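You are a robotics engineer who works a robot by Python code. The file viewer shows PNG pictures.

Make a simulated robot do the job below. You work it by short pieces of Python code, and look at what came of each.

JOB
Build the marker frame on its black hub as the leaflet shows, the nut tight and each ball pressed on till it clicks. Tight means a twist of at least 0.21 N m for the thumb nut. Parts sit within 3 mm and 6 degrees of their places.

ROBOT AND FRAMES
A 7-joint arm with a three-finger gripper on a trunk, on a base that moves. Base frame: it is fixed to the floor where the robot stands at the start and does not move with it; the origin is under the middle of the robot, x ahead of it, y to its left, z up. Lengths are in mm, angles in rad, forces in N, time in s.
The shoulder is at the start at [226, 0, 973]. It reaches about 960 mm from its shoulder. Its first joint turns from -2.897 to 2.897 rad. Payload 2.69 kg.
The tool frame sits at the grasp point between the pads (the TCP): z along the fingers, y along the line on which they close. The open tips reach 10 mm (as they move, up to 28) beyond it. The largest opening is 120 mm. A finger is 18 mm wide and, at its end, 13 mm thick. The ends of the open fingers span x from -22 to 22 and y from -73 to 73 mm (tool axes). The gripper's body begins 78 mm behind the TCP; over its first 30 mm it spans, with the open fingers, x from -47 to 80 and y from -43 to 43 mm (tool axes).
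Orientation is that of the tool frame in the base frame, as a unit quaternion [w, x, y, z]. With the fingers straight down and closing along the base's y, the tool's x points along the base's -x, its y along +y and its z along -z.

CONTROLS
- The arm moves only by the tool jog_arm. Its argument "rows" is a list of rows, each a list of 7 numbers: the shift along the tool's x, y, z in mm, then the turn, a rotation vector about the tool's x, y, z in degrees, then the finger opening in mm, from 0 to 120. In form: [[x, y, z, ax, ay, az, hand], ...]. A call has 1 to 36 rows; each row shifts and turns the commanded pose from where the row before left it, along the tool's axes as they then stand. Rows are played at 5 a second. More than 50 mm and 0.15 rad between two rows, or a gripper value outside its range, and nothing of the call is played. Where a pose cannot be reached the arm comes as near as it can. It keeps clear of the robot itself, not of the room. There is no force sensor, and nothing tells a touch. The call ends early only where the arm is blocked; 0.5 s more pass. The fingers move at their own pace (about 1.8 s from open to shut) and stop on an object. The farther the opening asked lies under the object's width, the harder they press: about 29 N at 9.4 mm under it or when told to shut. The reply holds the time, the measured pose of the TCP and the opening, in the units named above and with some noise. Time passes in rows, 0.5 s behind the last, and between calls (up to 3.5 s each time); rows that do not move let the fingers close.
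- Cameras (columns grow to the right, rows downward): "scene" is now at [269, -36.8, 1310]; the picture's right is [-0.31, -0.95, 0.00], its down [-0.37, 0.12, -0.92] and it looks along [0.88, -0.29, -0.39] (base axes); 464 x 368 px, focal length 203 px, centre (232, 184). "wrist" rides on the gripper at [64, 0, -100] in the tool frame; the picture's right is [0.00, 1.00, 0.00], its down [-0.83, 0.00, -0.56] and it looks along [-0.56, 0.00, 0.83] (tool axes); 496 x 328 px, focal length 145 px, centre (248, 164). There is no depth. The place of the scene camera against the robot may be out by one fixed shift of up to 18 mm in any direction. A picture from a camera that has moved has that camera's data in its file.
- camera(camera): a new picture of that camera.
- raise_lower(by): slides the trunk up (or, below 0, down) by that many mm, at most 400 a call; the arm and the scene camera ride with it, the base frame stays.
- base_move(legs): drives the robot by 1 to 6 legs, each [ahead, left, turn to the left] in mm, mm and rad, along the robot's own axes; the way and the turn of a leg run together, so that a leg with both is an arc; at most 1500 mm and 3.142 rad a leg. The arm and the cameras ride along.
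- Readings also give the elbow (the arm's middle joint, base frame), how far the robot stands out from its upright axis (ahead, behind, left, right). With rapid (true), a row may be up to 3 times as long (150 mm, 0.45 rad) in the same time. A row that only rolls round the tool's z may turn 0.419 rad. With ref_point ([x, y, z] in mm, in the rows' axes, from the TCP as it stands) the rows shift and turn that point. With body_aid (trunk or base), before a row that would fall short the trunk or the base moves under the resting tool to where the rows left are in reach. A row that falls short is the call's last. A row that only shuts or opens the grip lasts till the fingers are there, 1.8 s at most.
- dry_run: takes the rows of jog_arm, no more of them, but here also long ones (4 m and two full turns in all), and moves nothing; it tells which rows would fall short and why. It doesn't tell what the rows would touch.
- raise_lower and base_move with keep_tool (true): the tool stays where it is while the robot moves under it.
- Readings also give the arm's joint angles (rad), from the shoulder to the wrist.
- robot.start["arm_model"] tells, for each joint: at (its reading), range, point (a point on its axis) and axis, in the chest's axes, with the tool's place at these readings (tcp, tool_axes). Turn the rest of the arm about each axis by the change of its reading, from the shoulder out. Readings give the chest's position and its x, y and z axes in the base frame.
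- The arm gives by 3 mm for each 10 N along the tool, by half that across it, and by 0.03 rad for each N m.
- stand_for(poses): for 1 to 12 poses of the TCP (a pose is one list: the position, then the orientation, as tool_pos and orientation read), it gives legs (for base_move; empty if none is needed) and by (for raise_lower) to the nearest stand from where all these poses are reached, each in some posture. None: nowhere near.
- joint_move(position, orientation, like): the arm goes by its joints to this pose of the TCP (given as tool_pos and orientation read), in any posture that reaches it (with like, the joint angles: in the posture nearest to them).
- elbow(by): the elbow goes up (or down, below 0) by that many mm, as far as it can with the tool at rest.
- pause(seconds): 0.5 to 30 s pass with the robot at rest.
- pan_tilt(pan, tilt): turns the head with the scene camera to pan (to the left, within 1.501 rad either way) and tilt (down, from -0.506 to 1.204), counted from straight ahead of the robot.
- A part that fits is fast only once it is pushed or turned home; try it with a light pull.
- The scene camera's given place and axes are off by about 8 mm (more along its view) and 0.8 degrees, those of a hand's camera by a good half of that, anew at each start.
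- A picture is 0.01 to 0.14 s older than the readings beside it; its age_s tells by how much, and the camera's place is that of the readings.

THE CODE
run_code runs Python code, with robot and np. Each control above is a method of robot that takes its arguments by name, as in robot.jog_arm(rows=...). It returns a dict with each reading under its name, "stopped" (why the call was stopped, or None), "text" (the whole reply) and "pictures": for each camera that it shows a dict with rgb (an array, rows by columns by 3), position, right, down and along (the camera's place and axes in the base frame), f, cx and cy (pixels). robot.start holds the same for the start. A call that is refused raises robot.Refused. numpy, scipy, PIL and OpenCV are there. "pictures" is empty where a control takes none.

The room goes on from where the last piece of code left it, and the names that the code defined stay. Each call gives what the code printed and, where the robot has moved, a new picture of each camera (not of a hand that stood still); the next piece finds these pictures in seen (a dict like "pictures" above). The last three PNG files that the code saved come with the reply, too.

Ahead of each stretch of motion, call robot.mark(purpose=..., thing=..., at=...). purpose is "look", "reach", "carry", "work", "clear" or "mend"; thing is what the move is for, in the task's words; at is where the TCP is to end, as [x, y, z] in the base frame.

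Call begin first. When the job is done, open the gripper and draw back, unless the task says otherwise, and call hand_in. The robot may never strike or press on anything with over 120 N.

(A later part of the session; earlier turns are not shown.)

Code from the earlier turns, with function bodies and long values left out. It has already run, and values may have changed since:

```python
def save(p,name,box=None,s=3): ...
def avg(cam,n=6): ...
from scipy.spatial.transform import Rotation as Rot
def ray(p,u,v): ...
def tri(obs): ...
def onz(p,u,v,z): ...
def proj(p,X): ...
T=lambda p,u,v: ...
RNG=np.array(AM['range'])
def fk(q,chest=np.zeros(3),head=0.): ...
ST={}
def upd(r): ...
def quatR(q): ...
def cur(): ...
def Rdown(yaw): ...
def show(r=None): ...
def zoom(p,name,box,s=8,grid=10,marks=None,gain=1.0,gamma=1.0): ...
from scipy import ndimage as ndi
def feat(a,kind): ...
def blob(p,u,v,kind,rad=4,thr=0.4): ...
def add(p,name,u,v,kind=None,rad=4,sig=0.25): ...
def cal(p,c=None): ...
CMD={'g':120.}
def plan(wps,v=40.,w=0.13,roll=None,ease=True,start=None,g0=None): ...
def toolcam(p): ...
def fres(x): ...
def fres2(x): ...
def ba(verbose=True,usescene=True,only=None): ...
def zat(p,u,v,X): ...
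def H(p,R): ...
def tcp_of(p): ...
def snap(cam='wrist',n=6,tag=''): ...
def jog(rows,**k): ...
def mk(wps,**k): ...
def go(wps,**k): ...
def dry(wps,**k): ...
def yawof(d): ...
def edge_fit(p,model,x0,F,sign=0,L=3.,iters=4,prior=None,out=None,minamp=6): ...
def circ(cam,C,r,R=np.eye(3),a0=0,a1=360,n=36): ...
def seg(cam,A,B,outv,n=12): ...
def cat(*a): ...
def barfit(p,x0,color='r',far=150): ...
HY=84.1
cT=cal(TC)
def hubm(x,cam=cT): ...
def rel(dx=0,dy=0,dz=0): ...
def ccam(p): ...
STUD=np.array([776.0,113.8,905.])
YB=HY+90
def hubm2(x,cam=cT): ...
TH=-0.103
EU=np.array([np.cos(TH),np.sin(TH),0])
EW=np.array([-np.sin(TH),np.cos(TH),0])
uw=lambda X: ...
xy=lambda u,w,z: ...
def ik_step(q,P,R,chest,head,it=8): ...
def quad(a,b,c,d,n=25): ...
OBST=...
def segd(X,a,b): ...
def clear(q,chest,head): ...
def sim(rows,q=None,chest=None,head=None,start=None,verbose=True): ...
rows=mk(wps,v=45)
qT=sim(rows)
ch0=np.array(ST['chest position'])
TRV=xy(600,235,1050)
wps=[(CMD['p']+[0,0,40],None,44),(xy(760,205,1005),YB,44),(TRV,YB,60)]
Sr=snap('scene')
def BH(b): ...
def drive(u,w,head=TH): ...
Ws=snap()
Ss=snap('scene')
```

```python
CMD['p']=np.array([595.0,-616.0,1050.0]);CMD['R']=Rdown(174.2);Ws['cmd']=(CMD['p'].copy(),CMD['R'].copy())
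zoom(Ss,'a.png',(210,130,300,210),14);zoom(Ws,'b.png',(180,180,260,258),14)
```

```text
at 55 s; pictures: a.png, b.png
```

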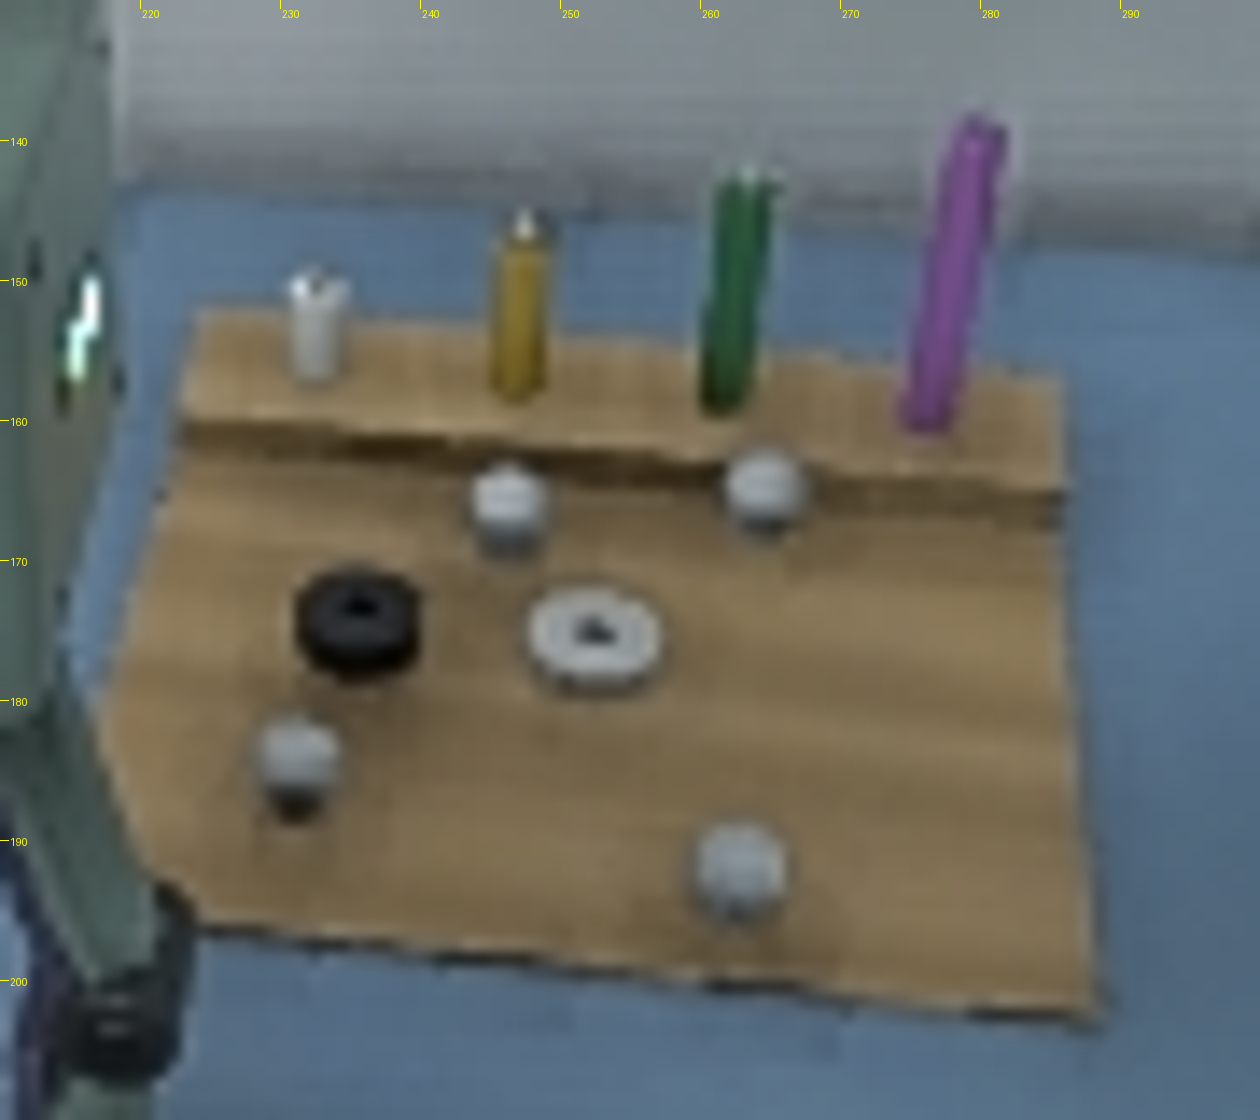

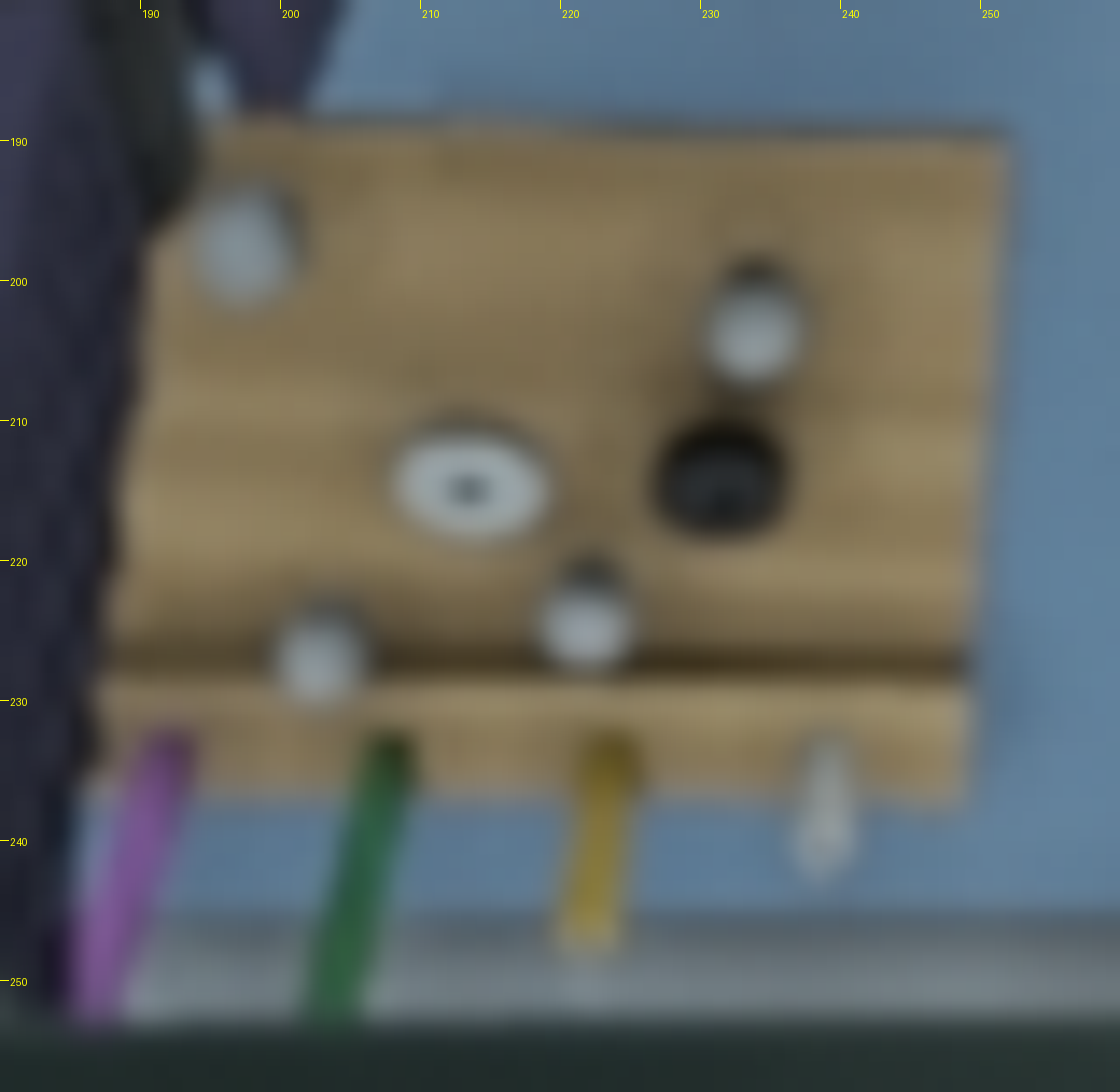

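```python
cs,cw=cal(Ss),ccam(Ws)
BO={'washer':((252.4,175.1),(213.5,214.9)),'nut':((235.7,173.6),(231.5,215.6)),'b1':((262.9,191.9),(197.5,197.9)),'b2':((231.3,184.1),(233.9,203.8)),'b3':((246.3,165.9),(221.8,224.9)),'b4':((264.6,164.9),(202.7,227.1)),
'pw':((232.4,156),(239,233.6)),'py':((247,157.5),(223.5,233.6)),'pg':((261.6,158.6),(208,233.6)),'pp':((276.3,160),(192.5,233.6)),'wtop':((232.6,150),(238.7,241)),'ytop':((247.4,147.8),(221.8,247))}
for n,(a,b) in BO.items():
    X,e=tri([(cs,*a),(cw,*b)]);print(n,X,uw(X),e)
for n,a,b in [('leafBR',(172,257.6),(285,111)),('leafrear',(197.6,199.3),(268.3,183.6)),('mouse',(254,220),(191,135.3))]:
    X,e=tri([(cs,*a),(cw,*b)]);print(n,X,uw(X),e)
print(uw(onz(cw,273,240.6,851.5)),uw(onz(cw,279,208.6,851.5)))
```

```text
washer [ 894.62 -746.79  864.66] [ 966.67 -650.85  864.66] [1.2, 1.2]
nut [ 897.77 -691.23  868.62] [ 964.09 -595.26  868.62] [0.7, 0.7]
b1 [ 814.09 -772.76  867.46] [ 889.23 -684.97  867.46] [0.8, 0.8]
b2 [ 849.6  -676.98  865.82] [ 914.71 -586.04  865.82] [0.6, 0.6]
b3 [ 935.05 -727.88  872.41] [1004.93 -627.88  872.41] [0.6, 0.6]
b4 [ 942.43 -791.85  871.2 ] [1018.86 -690.75  871.2 ] [0.9, 0.9]
pw [ 995.42 -680.27  869.62] [1060.09 -574.32  869.62] [1.7, 1.7]
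py [ 989.19 -733.09  868.92] [1059.32 -627.5   868.92] [0.7, 0.7]
pg [ 984.73 -785.89  867.93] [1060.32 -680.48  867.93] [0.4, 0.4]
pp [ 978.48 -838.19  867.52] [1059.47 -733.14  867.52] [0.3, 0.3]
wtop [1001.62 -680.99  891.55] [1066.33 -574.39  891.55] [1.8, 1.8]
ytop [ 982.7  -731.29  915.58] [1052.68 -626.38  915.58] [0.3, 0.3]
leafBR [ 604.7  -543.2   864.27] [ 657.34 -478.15  864.27] [0.7, 0.7]
leafrear [ 793.38 -576.38  854.69] [ 848.44 -491.75  854.69] [0.9, 0.9]
mouse [ 612.58 -708.39  969.48] [ 682.17 -641.65  969.48] [22.4, 22.4]
[1134.87 -448.79  851.5 ] [ 952.03 -449.12  851.5 ]
at 55 s; pictures: none, as the robot has not moved
```

```python
BP={n:tri([(cs,*a),(cw,*b)])[0] for n,(a,b) in BO.items() if n not in('wtop','ytop')}
RAD={'washer':16,'nut':14.5,'b1':10,'b2':10,'b3':10,'b4':10,'pw':6,'py':6,'pg':6,'pp':6}
def room(target,yaw,gap,skip=()):
    R=Rdown(yaw);best=1e9
    for n,X in BP.items():
        if n==target or n in skip: continue
        t=R.T@(X-BP[target])
        for x0,x1,y0,y1 in((-9,9,-gap/2-15,-gap/2),(-22,22,gap/2,gap/2+15)):
            best=min(best,np.hypot(max(x0-t[0],0,t[0]-x1),max(y0-t[1],0,t[1]-y1))-RAD[n])
    return best
print([(y,round(room('washer',y,44))) for y in range(90,290,10)])
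wps=[(xy(700,-610,1040),YB,60),(xy(850,-648,995),YB+5,52),(BP['washer']*[1,1,0]+[0,0,930],YB+10,46)]
rows=mk(wps,v=42);sim(rows);print(robot.dry_run(rows=rows)['text'])
```

```text
[(90, -7), (100, -4), (110, -3), (120, -3), (130, -4), (140, -7), (150, -6), (160, 0), (170, 4), (180, 4), (190, 3), (200, 0), (210, -2), (220, 2), (230, 8), (240, 13), (250, 13), (260, 7), (270, 0), (280, -3)]
sim: rows 11 clear 73 fing leaf ikerr 0.0 q [ 0.77  1.7  -1.35  1.52  1.69 -1.79  0.61] elbow uw [ 694.97 -874.69 1082.07]
every row is in reach
at 55 s; pictures: scene, wrist
```

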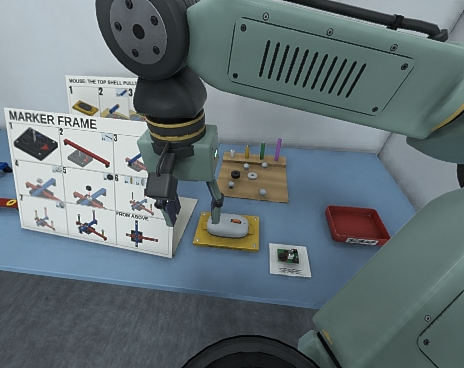

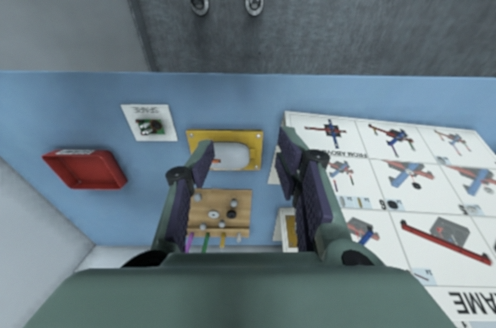

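```python
wps=[(xy(700,-610,1040),YB+15,60),(xy(860,-648,995),YB+50,52),(BP['washer']*[1,1,0]+[0,0,925],245,46)]
rows=mk(wps,v=42);sim(rows)
robot.mark(purpose="reach", thing="washer", at=[895,-747,886])
jog(rows);Wt=snap();St=snap('scene');zoom(Wt,'a.png',(110,40,370,250),5)
```

```text
sim: rows 12 clear 72 fing leaf ikerr 0.0 q [ 0.74  1.58 -1.24  1.53  1.57 -1.9  -0.44] elbow uw [ 703.52 -869.77 1043.53]
t 58.2 tcp [ 894.4 -746.8  925.7] yaw -114.75 z-axis [   -6.     6. -1000.] gap 45.9 q [0.78, 1.761, -1.426, 1.524, 1.763, -1.721, -0.463] elbow [595.5, -943.1, 1097.8] base [117.9, -673.2, -0.096] chest z 1027.6 
pic 29 tcp [ 895.5  -743.72  924.36] err vs cmd [ 0.87  3.07 -0.64] rot err mrad [6.44 4.63 1.72]
at 58 s; pictures: scene, wrist, a.png
```

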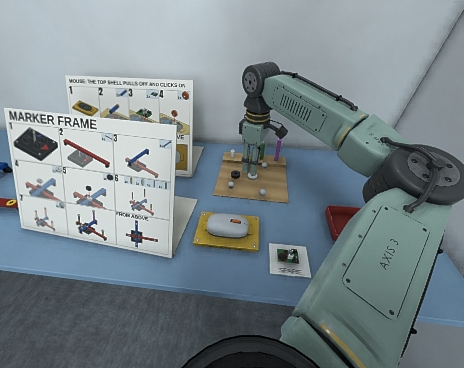

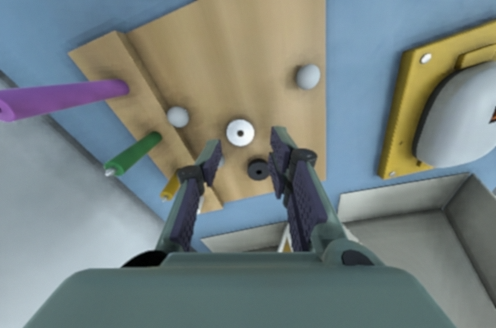

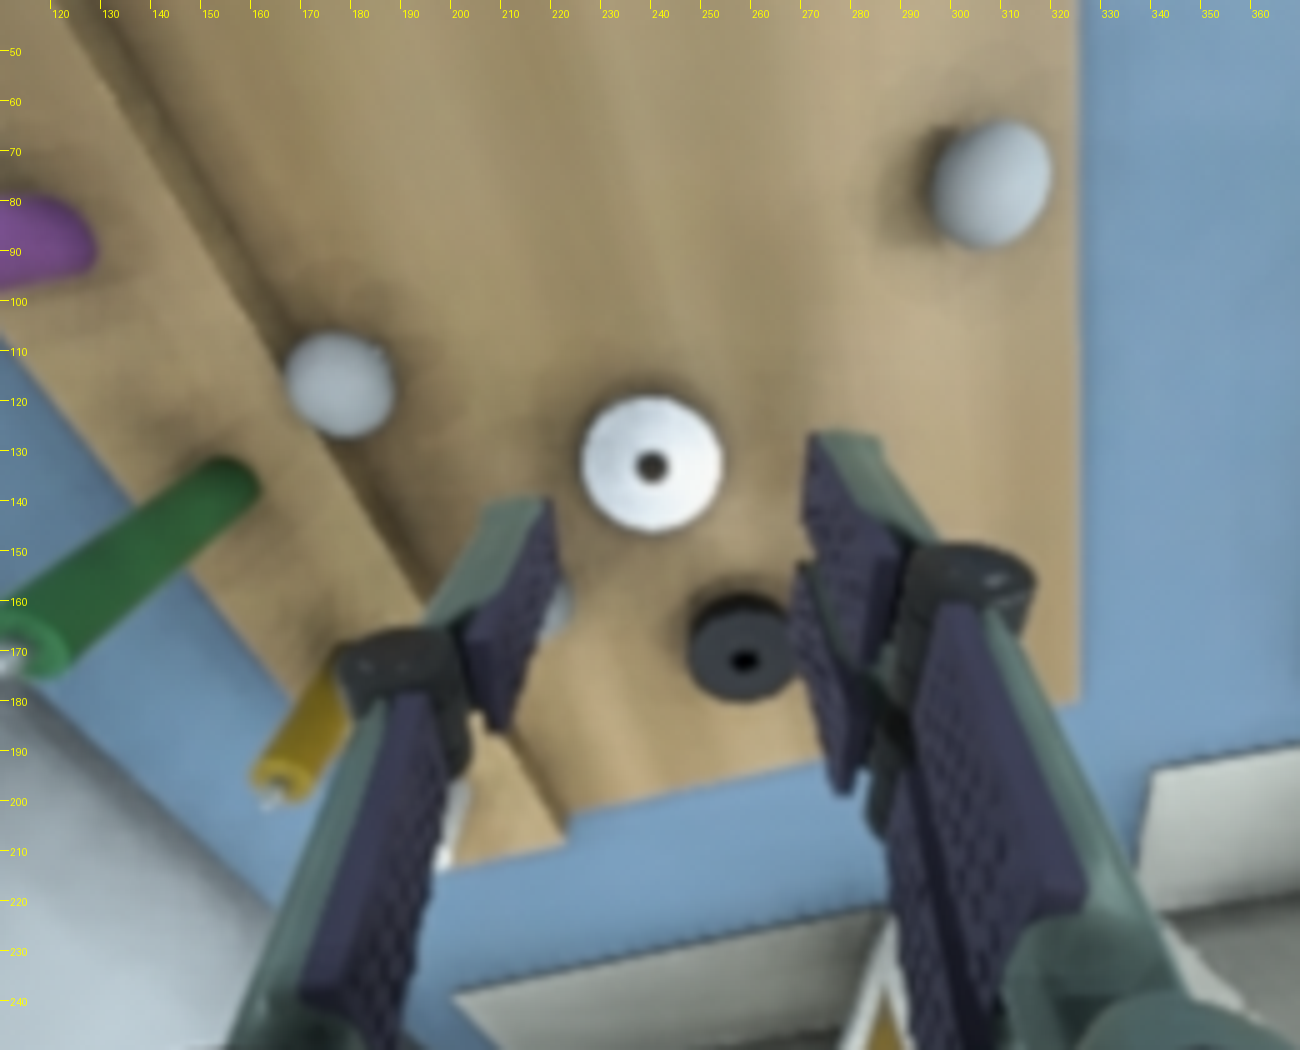

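```python
ct=ccam(Wt)
for n,c in {'washer':(240.3,133.2),'nut':(258.9,171.9),'b1':(308.3,76.9),'b4':(178,116.7)}.items():
    a,b=BO[n];X,e=tri([(cs,*a),(cw,*b),(ct,*c)]);X2,e2=tri([(cw,*b),(ct,*c)]);print(n,X,e,X2,e2)
for n,obs in {'cornerNL':[(cw,252.2,190),(ct,325.8,179.8),(cal(St),214.5,195.6)],'cornerNR':[(cs,288.4,202.3),(cal(St),288.4,202.3)],'rack front L':[(cw,249.2,229),(ct,223.3,208.7),(cs,222.9,160)]}.items():
    print(n,tri(obs))
zoom(Wt,'a.png',(215,110,285,190),14,gamma=1);zoom(St,'b.png',(205,130,300,210),12)
```

```text
washer [ 900.76 -748.84  859.33] [1.9, 1.0, 1.0] [ 900.54 -749.58  858.52] [0.0, 0.0]
nut [ 900.66 -691.71  866.17] [0.9, 0.6, 0.3] [ 900.47 -692.01  865.85] [0.2, 0.2]
b1 [ 816.34 -774.11  865.04] [1.2, 0.7, 0.9] [ 816.02 -774.55  864.27] [0.3, 0.3]
b4 [ 952.6  -795.63  863.81] [2.1, 1.2, 1.0] [ 952.69 -796.75  863.34] [0.2, 0.2]
cornerNL (array([ 815.2 , -623.27,  850.33]), [2.0, 0.5, 2.4])
cornerNR (array([ 228.9 , -618.6 , 1473.17]), [0.2, 0.2])
rack front L (array([ 983.43, -644.72,  862.13]), [1.1, 1.3, 0.3])
at 58 s; pictures: a.png, b.png
```

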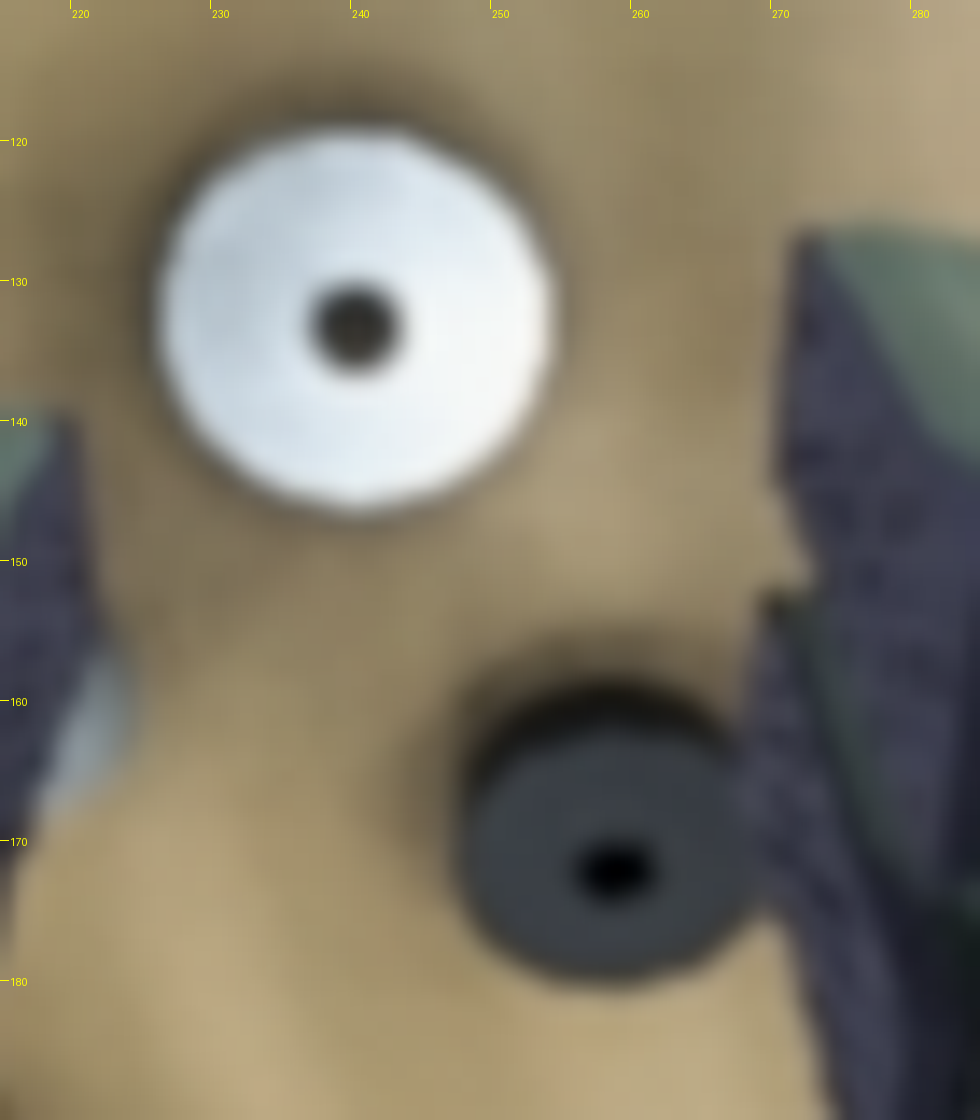

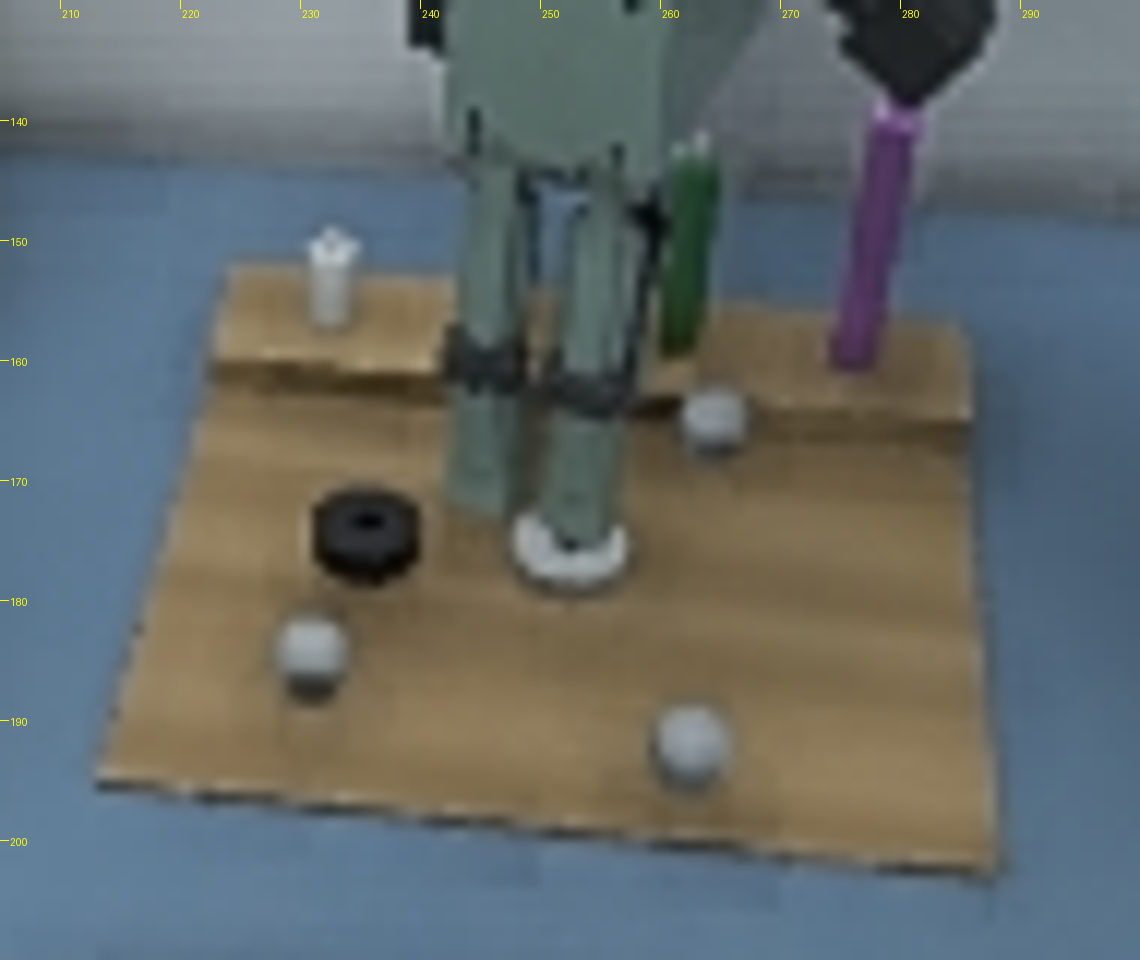

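```python
def discfit(p,C0,r0,cam,F=None,sign=-1,a0=0,a1=360,R=np.eye(3),fix='z',L=3,out=None,minamp=5):
    F=p['rgb'].mean(2) if F is None else F
    if fix=='z': m=lambda x:circ(cam,np.array([x[0],x[1],C0[2]]),x[2],R,a0,a1,48);x0=[C0[0],C0[1],r0]
    else: m=lambda x:circ(cam,x[:3],r0,R,a0,a1,48);x0=C0
    return edge_fit(p,m,x0,F,sign,L=L,out=out,minamp=minamp)
print(discfit(Wt,[900.5,-749.5,859],17,ct),discfit(Wt,[900.5,-749.5,859],4,ct,sign=1))
G=np.array([900.4,-749.4,896]);go([(G+[0,0,12],245,46),(G,245,46)],v=14)
Wu=snap();cu=ccam(Wu)
for z in(856,858,860,862):
    print(z,discfit(Wt,onz(ct,240.3,133,z),17,ct)[0],discfit(Wu,[900.5,-749.5,z],17,cu,L=5))
zoom(Wu,'a.png',(190,100,300,210),9)
```

```text
(array([ 900.52, -749.4 ,   16.58]), 0.08870302137814913, 48) (array([ 900.45, -749.31,    3.7 ]), 0.04622072276492773, 48)
t 59.5 tcp [ 901.4 -750.1  898. ] yaw -114.81 z-axis [   -2.     6. -1000.] gap 45.9 q [0.782, 1.726, -1.466, 1.529, 1.728, -1.677, -0.469] elbow [599.0, -944.4, 1088.2] base [117.9, -673.2, -0.096] chest z 1028.8 
pic 31 tcp [ 901.13 -747.49  897.58] err vs cmd [0.73 1.91 1.58] rot err mrad [5.71 2.37 1.61]
856 [ 901.14 -748.38   16.89] (array([ 900.93, -747.35,   16.79]), 0.12026079551251494, 48)
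858 [ 900.73 -749.06   16.68] (array([ 900.51, -748.22,   16.55]), 0.12026129834422412, 48)
860 [ 900.31 -749.74   16.48] (array([ 900.1 , -749.09,   16.31]), 0.12026145189473668, 48)
862 [ 899.9  -750.41   16.28] (array([ 899.68, -749.96,   16.07]), 0.12026142157717543, 48)
at 59 s; pictures: scene, wrist, a.png
```

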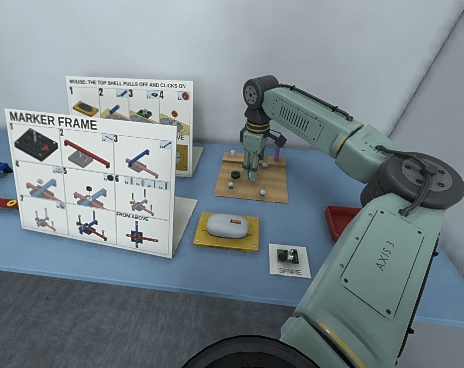

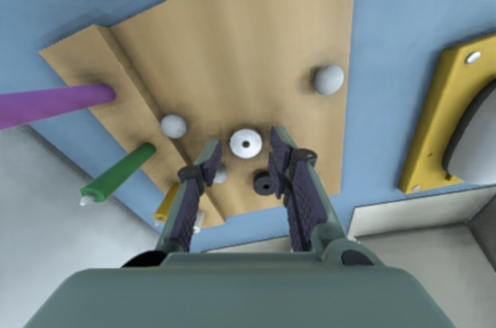

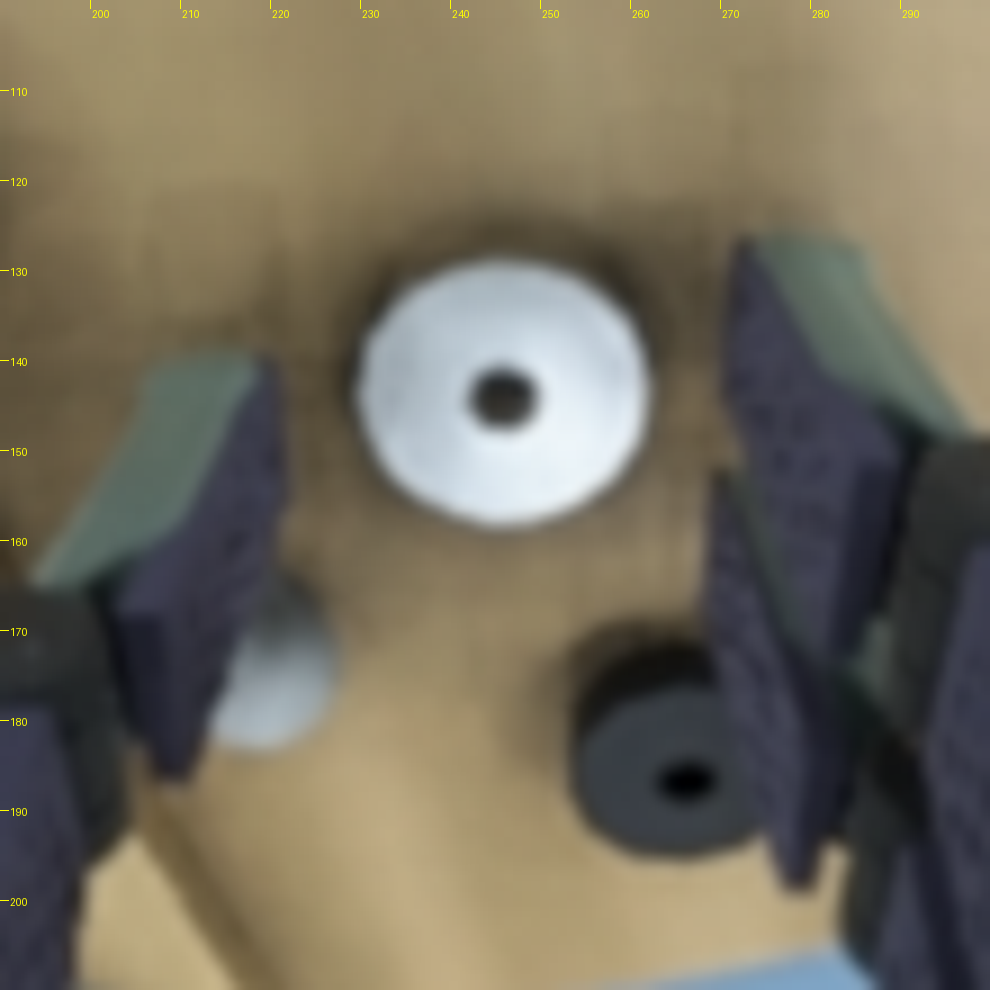

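```python
G=np.array([900.0,-749.3,881.6]);go([(G,245,46)],v=7)
jog([[0,0,0,0,0,0,22]])
Wv=snap();zoom(Wv,'a.png',(190,100,300,210),9)
```

```text
t 60.5 tcp [ 901.5 -749.2  883.3] yaw -114.91 z-axis [   -1.     9. -1000.] gap 45.9 q [0.782, 1.703, -1.48, 1.539, 1.705, -1.662, -0.464] elbow [596.4, -947.6, 1081.9] base [117.9, -673.2, -0.096] chest z 1028.8 
t 61.5 tcp [ 901.  -749.1  883.3] yaw -114.75 z-axis [   -0.     4. -1000.] gap 29.7 q [0.784, 1.703, -1.48, 1.543, 1.705, -1.662, -0.463] elbow [596.4, -947.6, 1081.9] base [117.9, -673.2, -0.096] chest z 1028.8 
pic 32 tcp [ 899.92 -746.03  881.34] err vs cmd [-0.09  3.27 -0.26] rot err mrad [7.3  3.45 1.74]
at 62 s; pictures: scene, wrist, a.png
```

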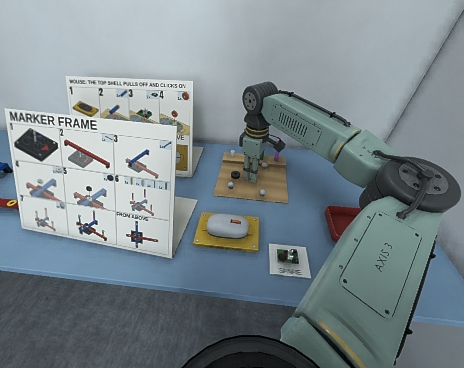

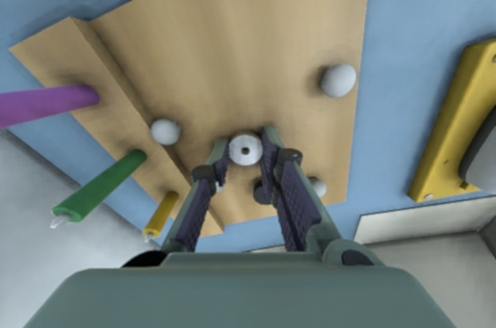

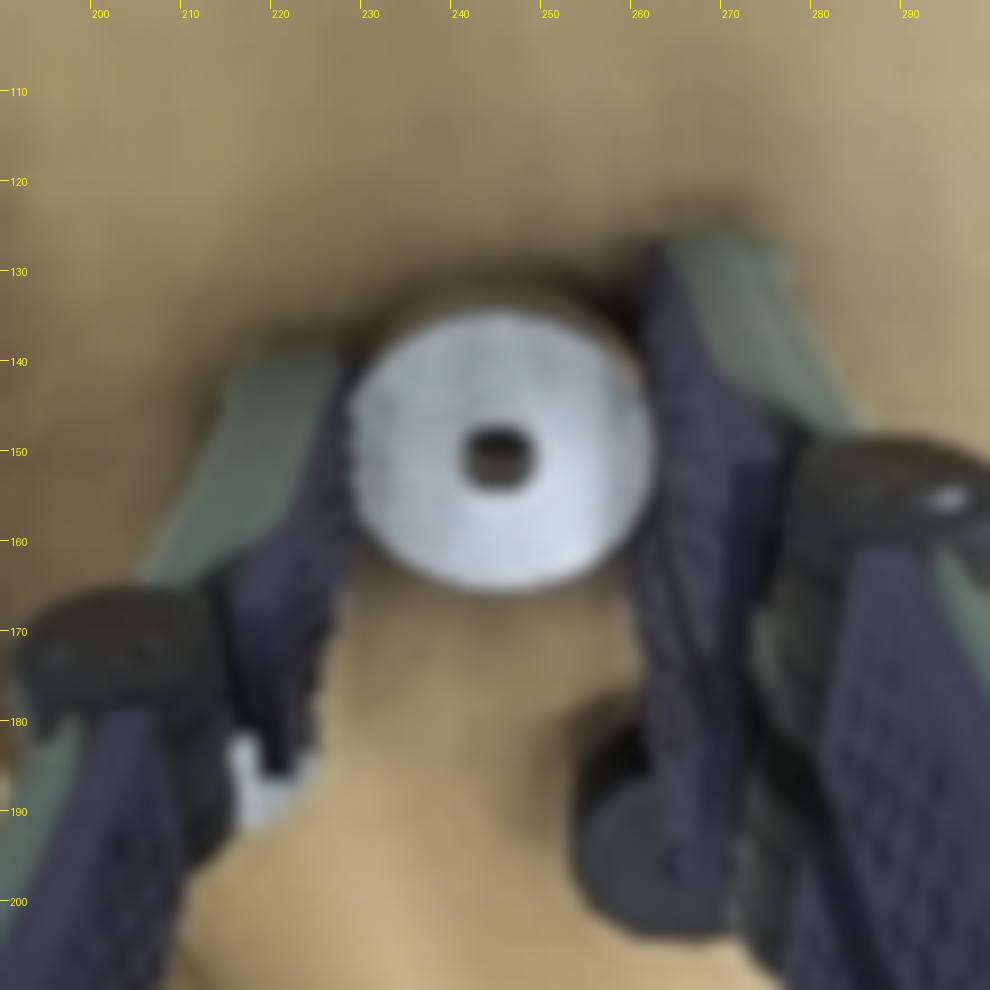

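```python
def washfit(p,r=16.):
    cam=cT;F=p['rgb'][...,2]
    m=lambda x:cat(circ(cam,x[:3],r,np.eye(3),-60,60,20),circ(cam,x[:3],r,np.eye(3),120,240,20))
    return edge_fit(p,m,[0,0,22],F,-1,L=3),discfit(p,[0,0,22],4,cT,F,sign=1)
print(washfit(Wv),washfit(Wv,16.5)[0])
def base_uw():
    b=ST['robot x, y, heading'];return uw(np.array([b[0],b[1],0]))
def trv(z=1050):
    b=base_uw();return xy(b[0]+466,b[1]+98,z)
robot.mark(purpose="carry", thing="washer", at=[776,114,914])
p0=CMD['p'];T_=trv()
wps=[(p0+[0,0,30],245,22),(xy(870,-645,990),235,22),(xy(700,-610,1040),215,22),(T_,205,22)]
rows=mk(wps,v=40);rows=[[0,0,-4,0,0,0,22]]+mk(wps,v=40);rows[1][2]+=4;sim(rows)
jog(rows);Ww=snap();print(washfit(Ww));zoom(Ww,'a.png',(190,100,300,210),7)
```

```text
((array([ 1.01,  0.03, 19.41]), 0.2396728735366572, 40), (array([-0.38, -0.07,  3.88]), 0.0751997626401922, 48)) (array([-0.98,  0.  , 23.11]), 0.23967289055105792, 40)
sim: rows 13 clear 75 fing leaf ikerr 0.0 q [ 1.14  2.14 -0.89  2.29  2.43 -1.62  0.84] elbow uw [ 562.16 -907.03 1241.21]
t 64.7 tcp [ 589.1 -623.6 1049.8] yaw -154.60 z-axis [    6.     8. -1000.] gap 29.7 q [1.03, 2.011, -0.857, 2.288, 2.372, -1.73, 0.955] elbow [504.5, -967.1, 1200.1] base [117.9, -673.2, -0.096] chest z 1026.3 
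pic 33 tcp [ 590.83 -622.84 1050.79] err vs cmd [-0.68  0.79  0.79] rot err mrad [ 8.82 -4.05  4.25]
((array([ 0.38, -0.05, 20.41]), 0.14958843350641735, 40), (array([-0.23, -0.1 ,  4.12]), 0.09637764321098191, 48))
at 65 s; pictures: scene, wrist, a.png
```

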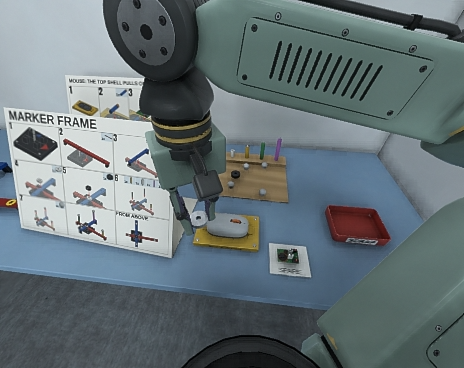

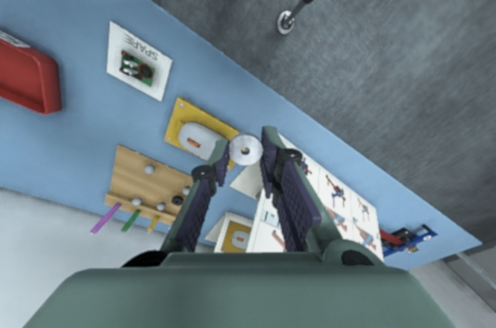

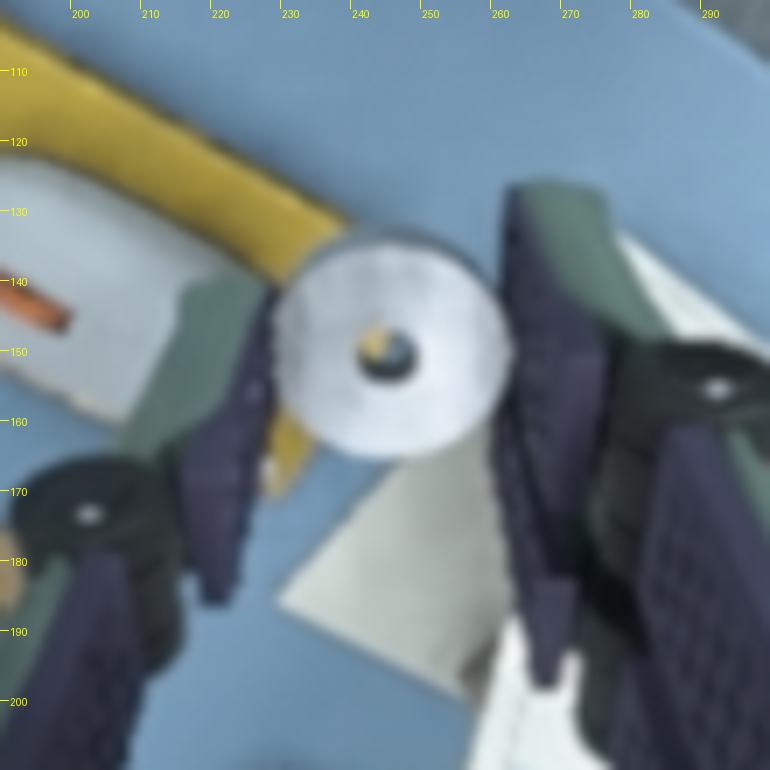

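```python
def drive(u,w,head=TH):
    b=np.array(ST['robot x, y, heading']);t=xy(u,w,0);dth=head-b[2]
    if abs(dth)<0.015: dth=0.
    dl=Rot.from_euler('z',-(b[2]+dth/2)).as_matrix()@(t-[b[0],b[1],0])
    r=upd(robot.base_move(legs=[[float(dl[0]),float(dl[1]),float(dth)]]));b2=ST['robot x, y, heading']
    CMD['R']=Rot.from_euler('z',b2[2]-b[2]).as_matrix()@CMD['R'];CMD['p'][:2]=ST['tool_pos'][:2]
    show(r);print('base uw',base_uw(),'cmd',CMD['p'],'cmd yaw %.2f'%yawof(CMD['R'][:,0]))
    if r.get('stopped'):print(r['text'])
    return r
drive(133,137)
Wx=snap();Sx=snap('scene')
zoom(Sx,'a.png',(180,150,330,260),6,marks=[proj(cal(Sx),STUD)])
zoom(Wx,'b.png',(150,90,350,260),5,marks=[proj(ccam(Wx),STUD)])
```

```text
t 71.3 tcp [ 619.2  170.4 1051.1] yaw -154.57 z-axis [    6.     8. -1000.] gap 29.7 q [1.03, 2.011, -0.857, 2.288, 2.37, -1.73, 0.955] elbow [535.2, -171.7, 1200.3] base [149.3, 122.0, -0.092] chest z 1026.9 
base uw [135.96 136.7    0.  ] cmd [ 619.2  170.4 1050. ] cmd yaw -154.77
pic 34 tcp [ 620.03  172.04 1050.5 ] err vs cmd [0.83 1.64 0.5 ] rot err mrad [ 9.36 -5.63  2.37]
at 71 s; pictures: scene, wrist, a.png, b.png
```

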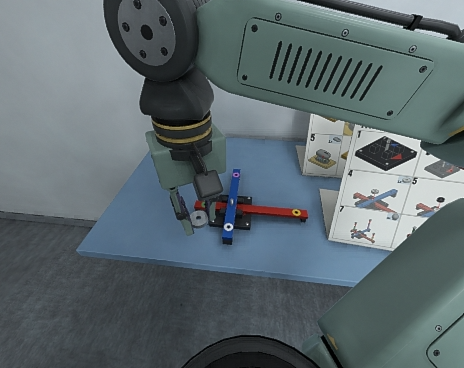

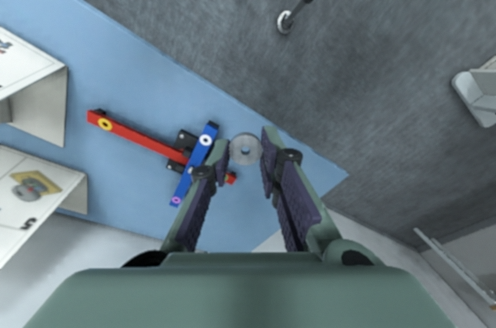

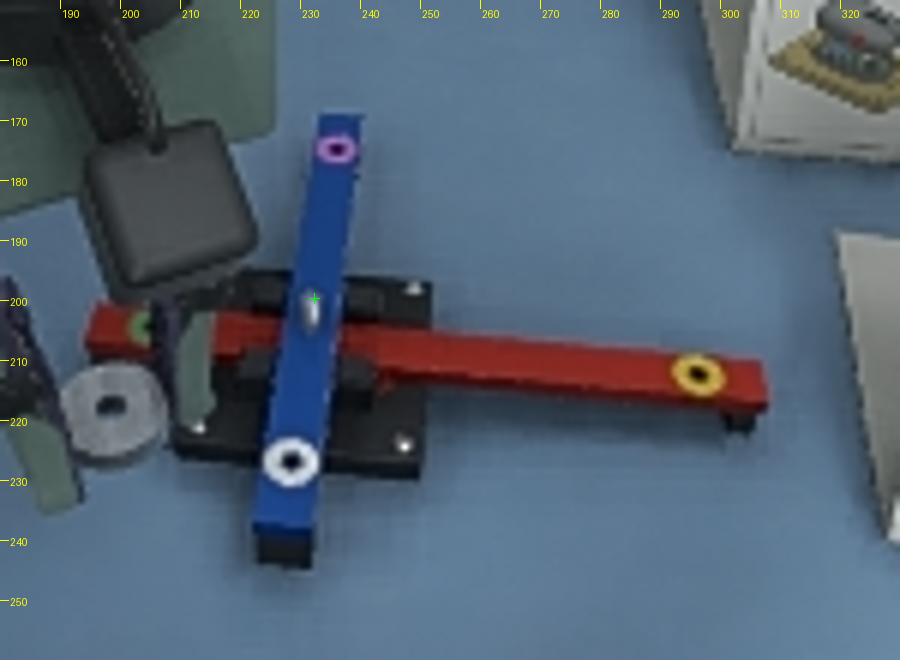

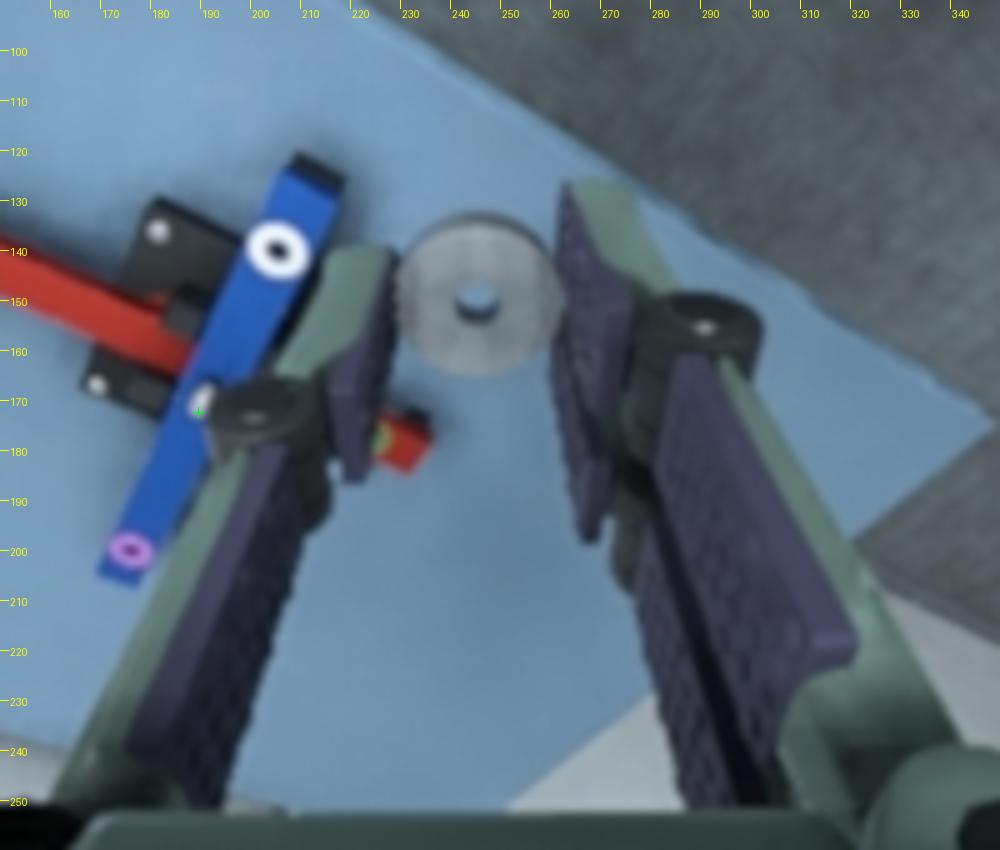

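```python
P=STUD*[1,1,0]+[0.5,0,940]
wps=[(xy(715,200,1000),213,22),(P+[0,0,15],219,22),(P,219,22)]
rows=mk(wps,v=36);sim(rows);jog(rows)
Wy=snap();zoom(Wy,'a.png',(150,40,350,220),6,gamma=.8,marks=[proj(ccam(Wy),STUD)])
```

```text
sim: rows 8 clear 104 fore leaf ikerr 0.0 q [ 0.94  1.77 -1.27  2.06  1.89 -1.73  0.41] elbow uw [ 598.48 -122.93 1106.71]
t 73.3 tcp [777.4 114.9 940.7] yaw -140.74 z-axis [    3.     3. -1000.] gap 29.7 q [0.934, 1.754, -1.269, 2.063, 1.88, -1.737, 0.407] elbow [585.7, -182.6, 1105.3] base [149.3, 122.2, -0.092] chest z 1028.8 
pic 36 tcp [778.59 116.45 941.86] err vs cmd [2.09 2.65 1.86] rot err mrad [ 6.14 -0.16  2.57]
at 73 s; pictures: scene, wrist, a.png
```

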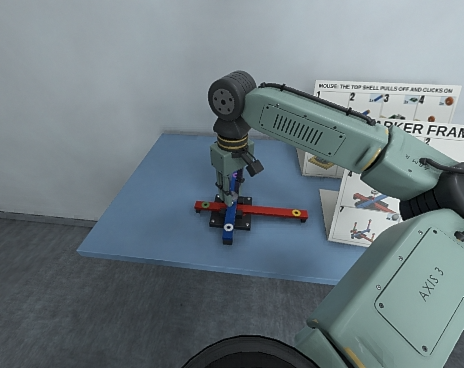

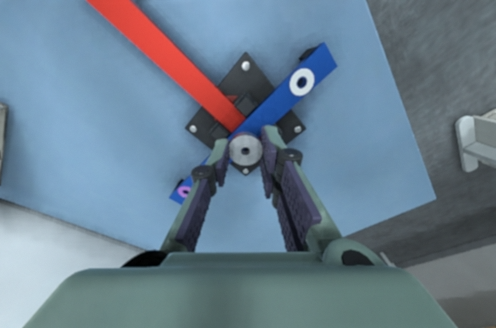

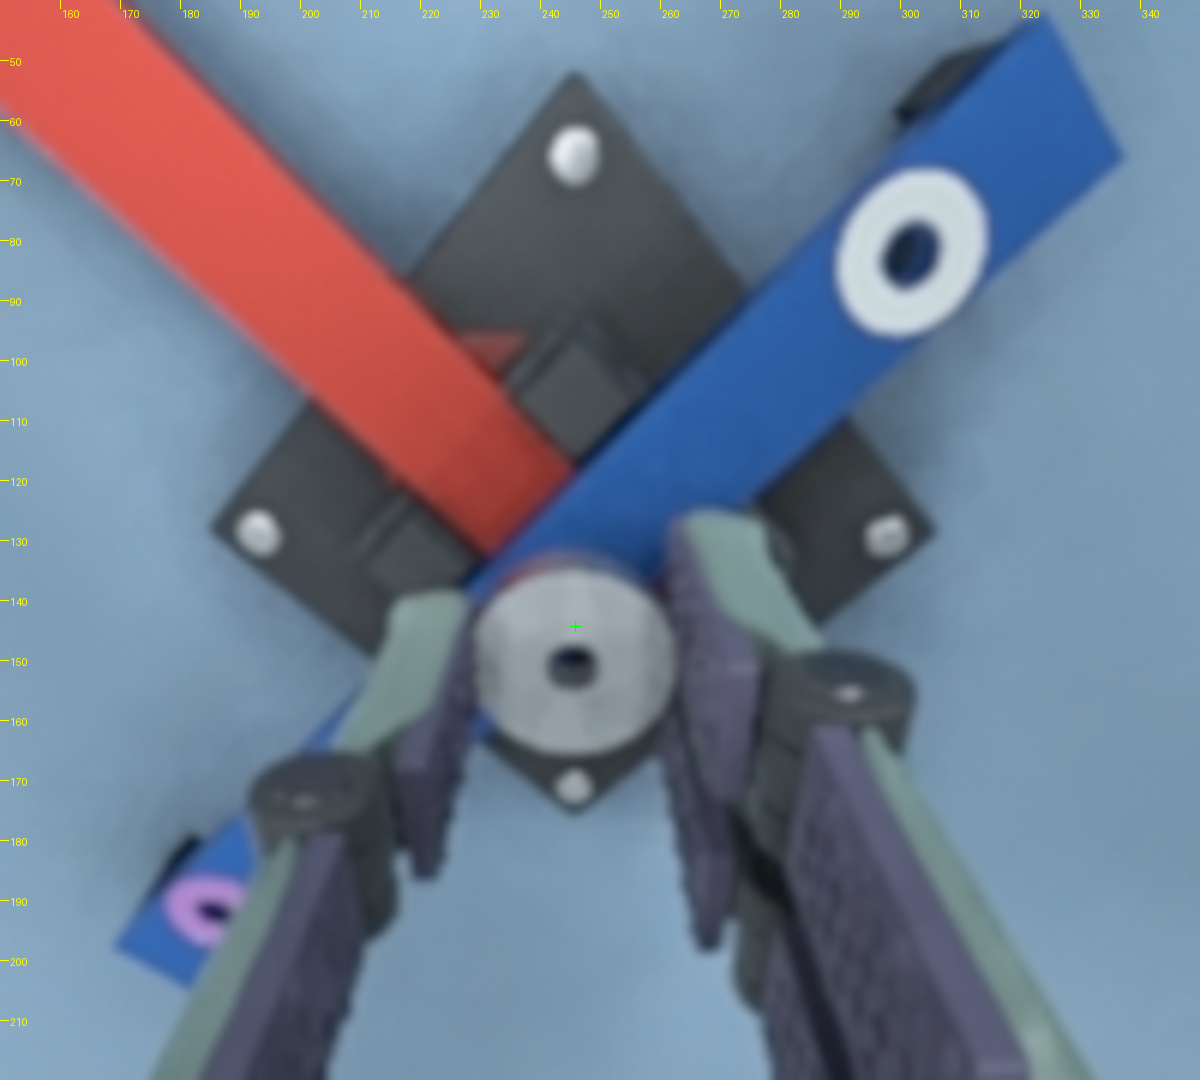

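```python
def samp(a,P): return np.stack([ndi.map_coordinates(a[...,k],[P[:,1]-.5,P[:,0]-.5],order=1,mode='nearest') for k in range(3)],1)
def hub0(p):
    P,R=p['cmd'];return R.T@(STUD-[0,0,40]-P),R.T@Rot.from_euler('z',HY-90,degrees=True).as_matrix()
def hubfit(p,h=54.0,out=None,tilt=0.5,init=None):
    C0,R0=init or hub0(p);a=p['rgb']
    pose=lambda x:(C0+x[:3],R0@Rot.from_rotvec(np.radians(x[3:6])).as_matrix())
    def full(x):
        C,R=pose(x);S=[]
        for k in range(4):
            n=R@[np.cos(k*np.pi/2),np.sin(k*np.pi/2),0];t=R@[-np.sin(k*np.pi/2),np.cos(k*np.pi/2),0]
            drop=R[:,2]*(-14 if (cT['position']-(C0+h*(R0@[np.cos(k*np.pi/2),np.sin(k*np.pi/2),0])))@n>0 else 0)
            S.append(seg(cT,C+n*h-t*51+drop,C+n*h+t*51+drop,n,40))
        return cat(*S)
    x=np.zeros(6)
    for L in(4,2.2,2.2):
        P,N=full(x);i_=samp(a,P-N*(L+.5));o=samp(a,P+N*(L+.5))
        ok=(np.ptp(i_,axis=1)<22)&(o[:,2]-i_[:,2]>35)&(o[:,2]-o[:,0]>18)&(o[:,1]-o[:,0]>8)&(o[:,2]-o[:,1]>6)&(o[:,0]>.5*o[:,2])
        m=lambda x:tuple(q[ok] for q in full(x))
        x,rms,n=edge_fit(p,m,x,a[...,2],1,L=L,iters=2,prior=lambda x:np.r_[x[3:5]/tilt*.15,x[:3]/30,x[5]/20],out=out)
    C,R=pose(x);return C,R,x,rms,n
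e=[];C,R,x,rms,n=hubfit(Wy,out=e);print(C,x,rms,n,'stud tip',C+40*R[:,2],R[:,2]*1000)
for nm,uv,sx,sy,r_ in[('nr',(245.8,65.7),-1,-1,7),('fr',(193.1,128.7),1,-1,5.5),('nl',(297.7,129.3),-1,1,5.2),('fl',(245.7,171),1,1,4)]:
    print(nm,np.array(blob(Wy,*uv,'bright',r_)),proj(cT,C+R@[46*sx,46*sy,1]))
print(washfit(Wy))
zoom(Wy,'a.png',(170,40,320,190),7,gamma=.8,marks=e)
```

```text
[ 2.6   0.03 75.63] [ 2.21 -0.29  0.63 -0.79  0.45 -0.21] 0.1144740712603061 93 stud tip [ 1.99  0.2  35.63] [ -15.23    4.15 -999.88]
nr [245.22  65.16] [245.81  65.22]
fr [193.13 128.41] [193.01 128.59]
nl [297.91 128.87] [298.03 129.01]
fl [245.67 171.21] [245.8  170.79]
((array([ 0.76,  0.06, 19.37]), 0.0988022850587775, 40), (array([-0.61, -0.08,  3.96]), 0.06429695454528364, 48))
at 73 s; pictures: a.png
```

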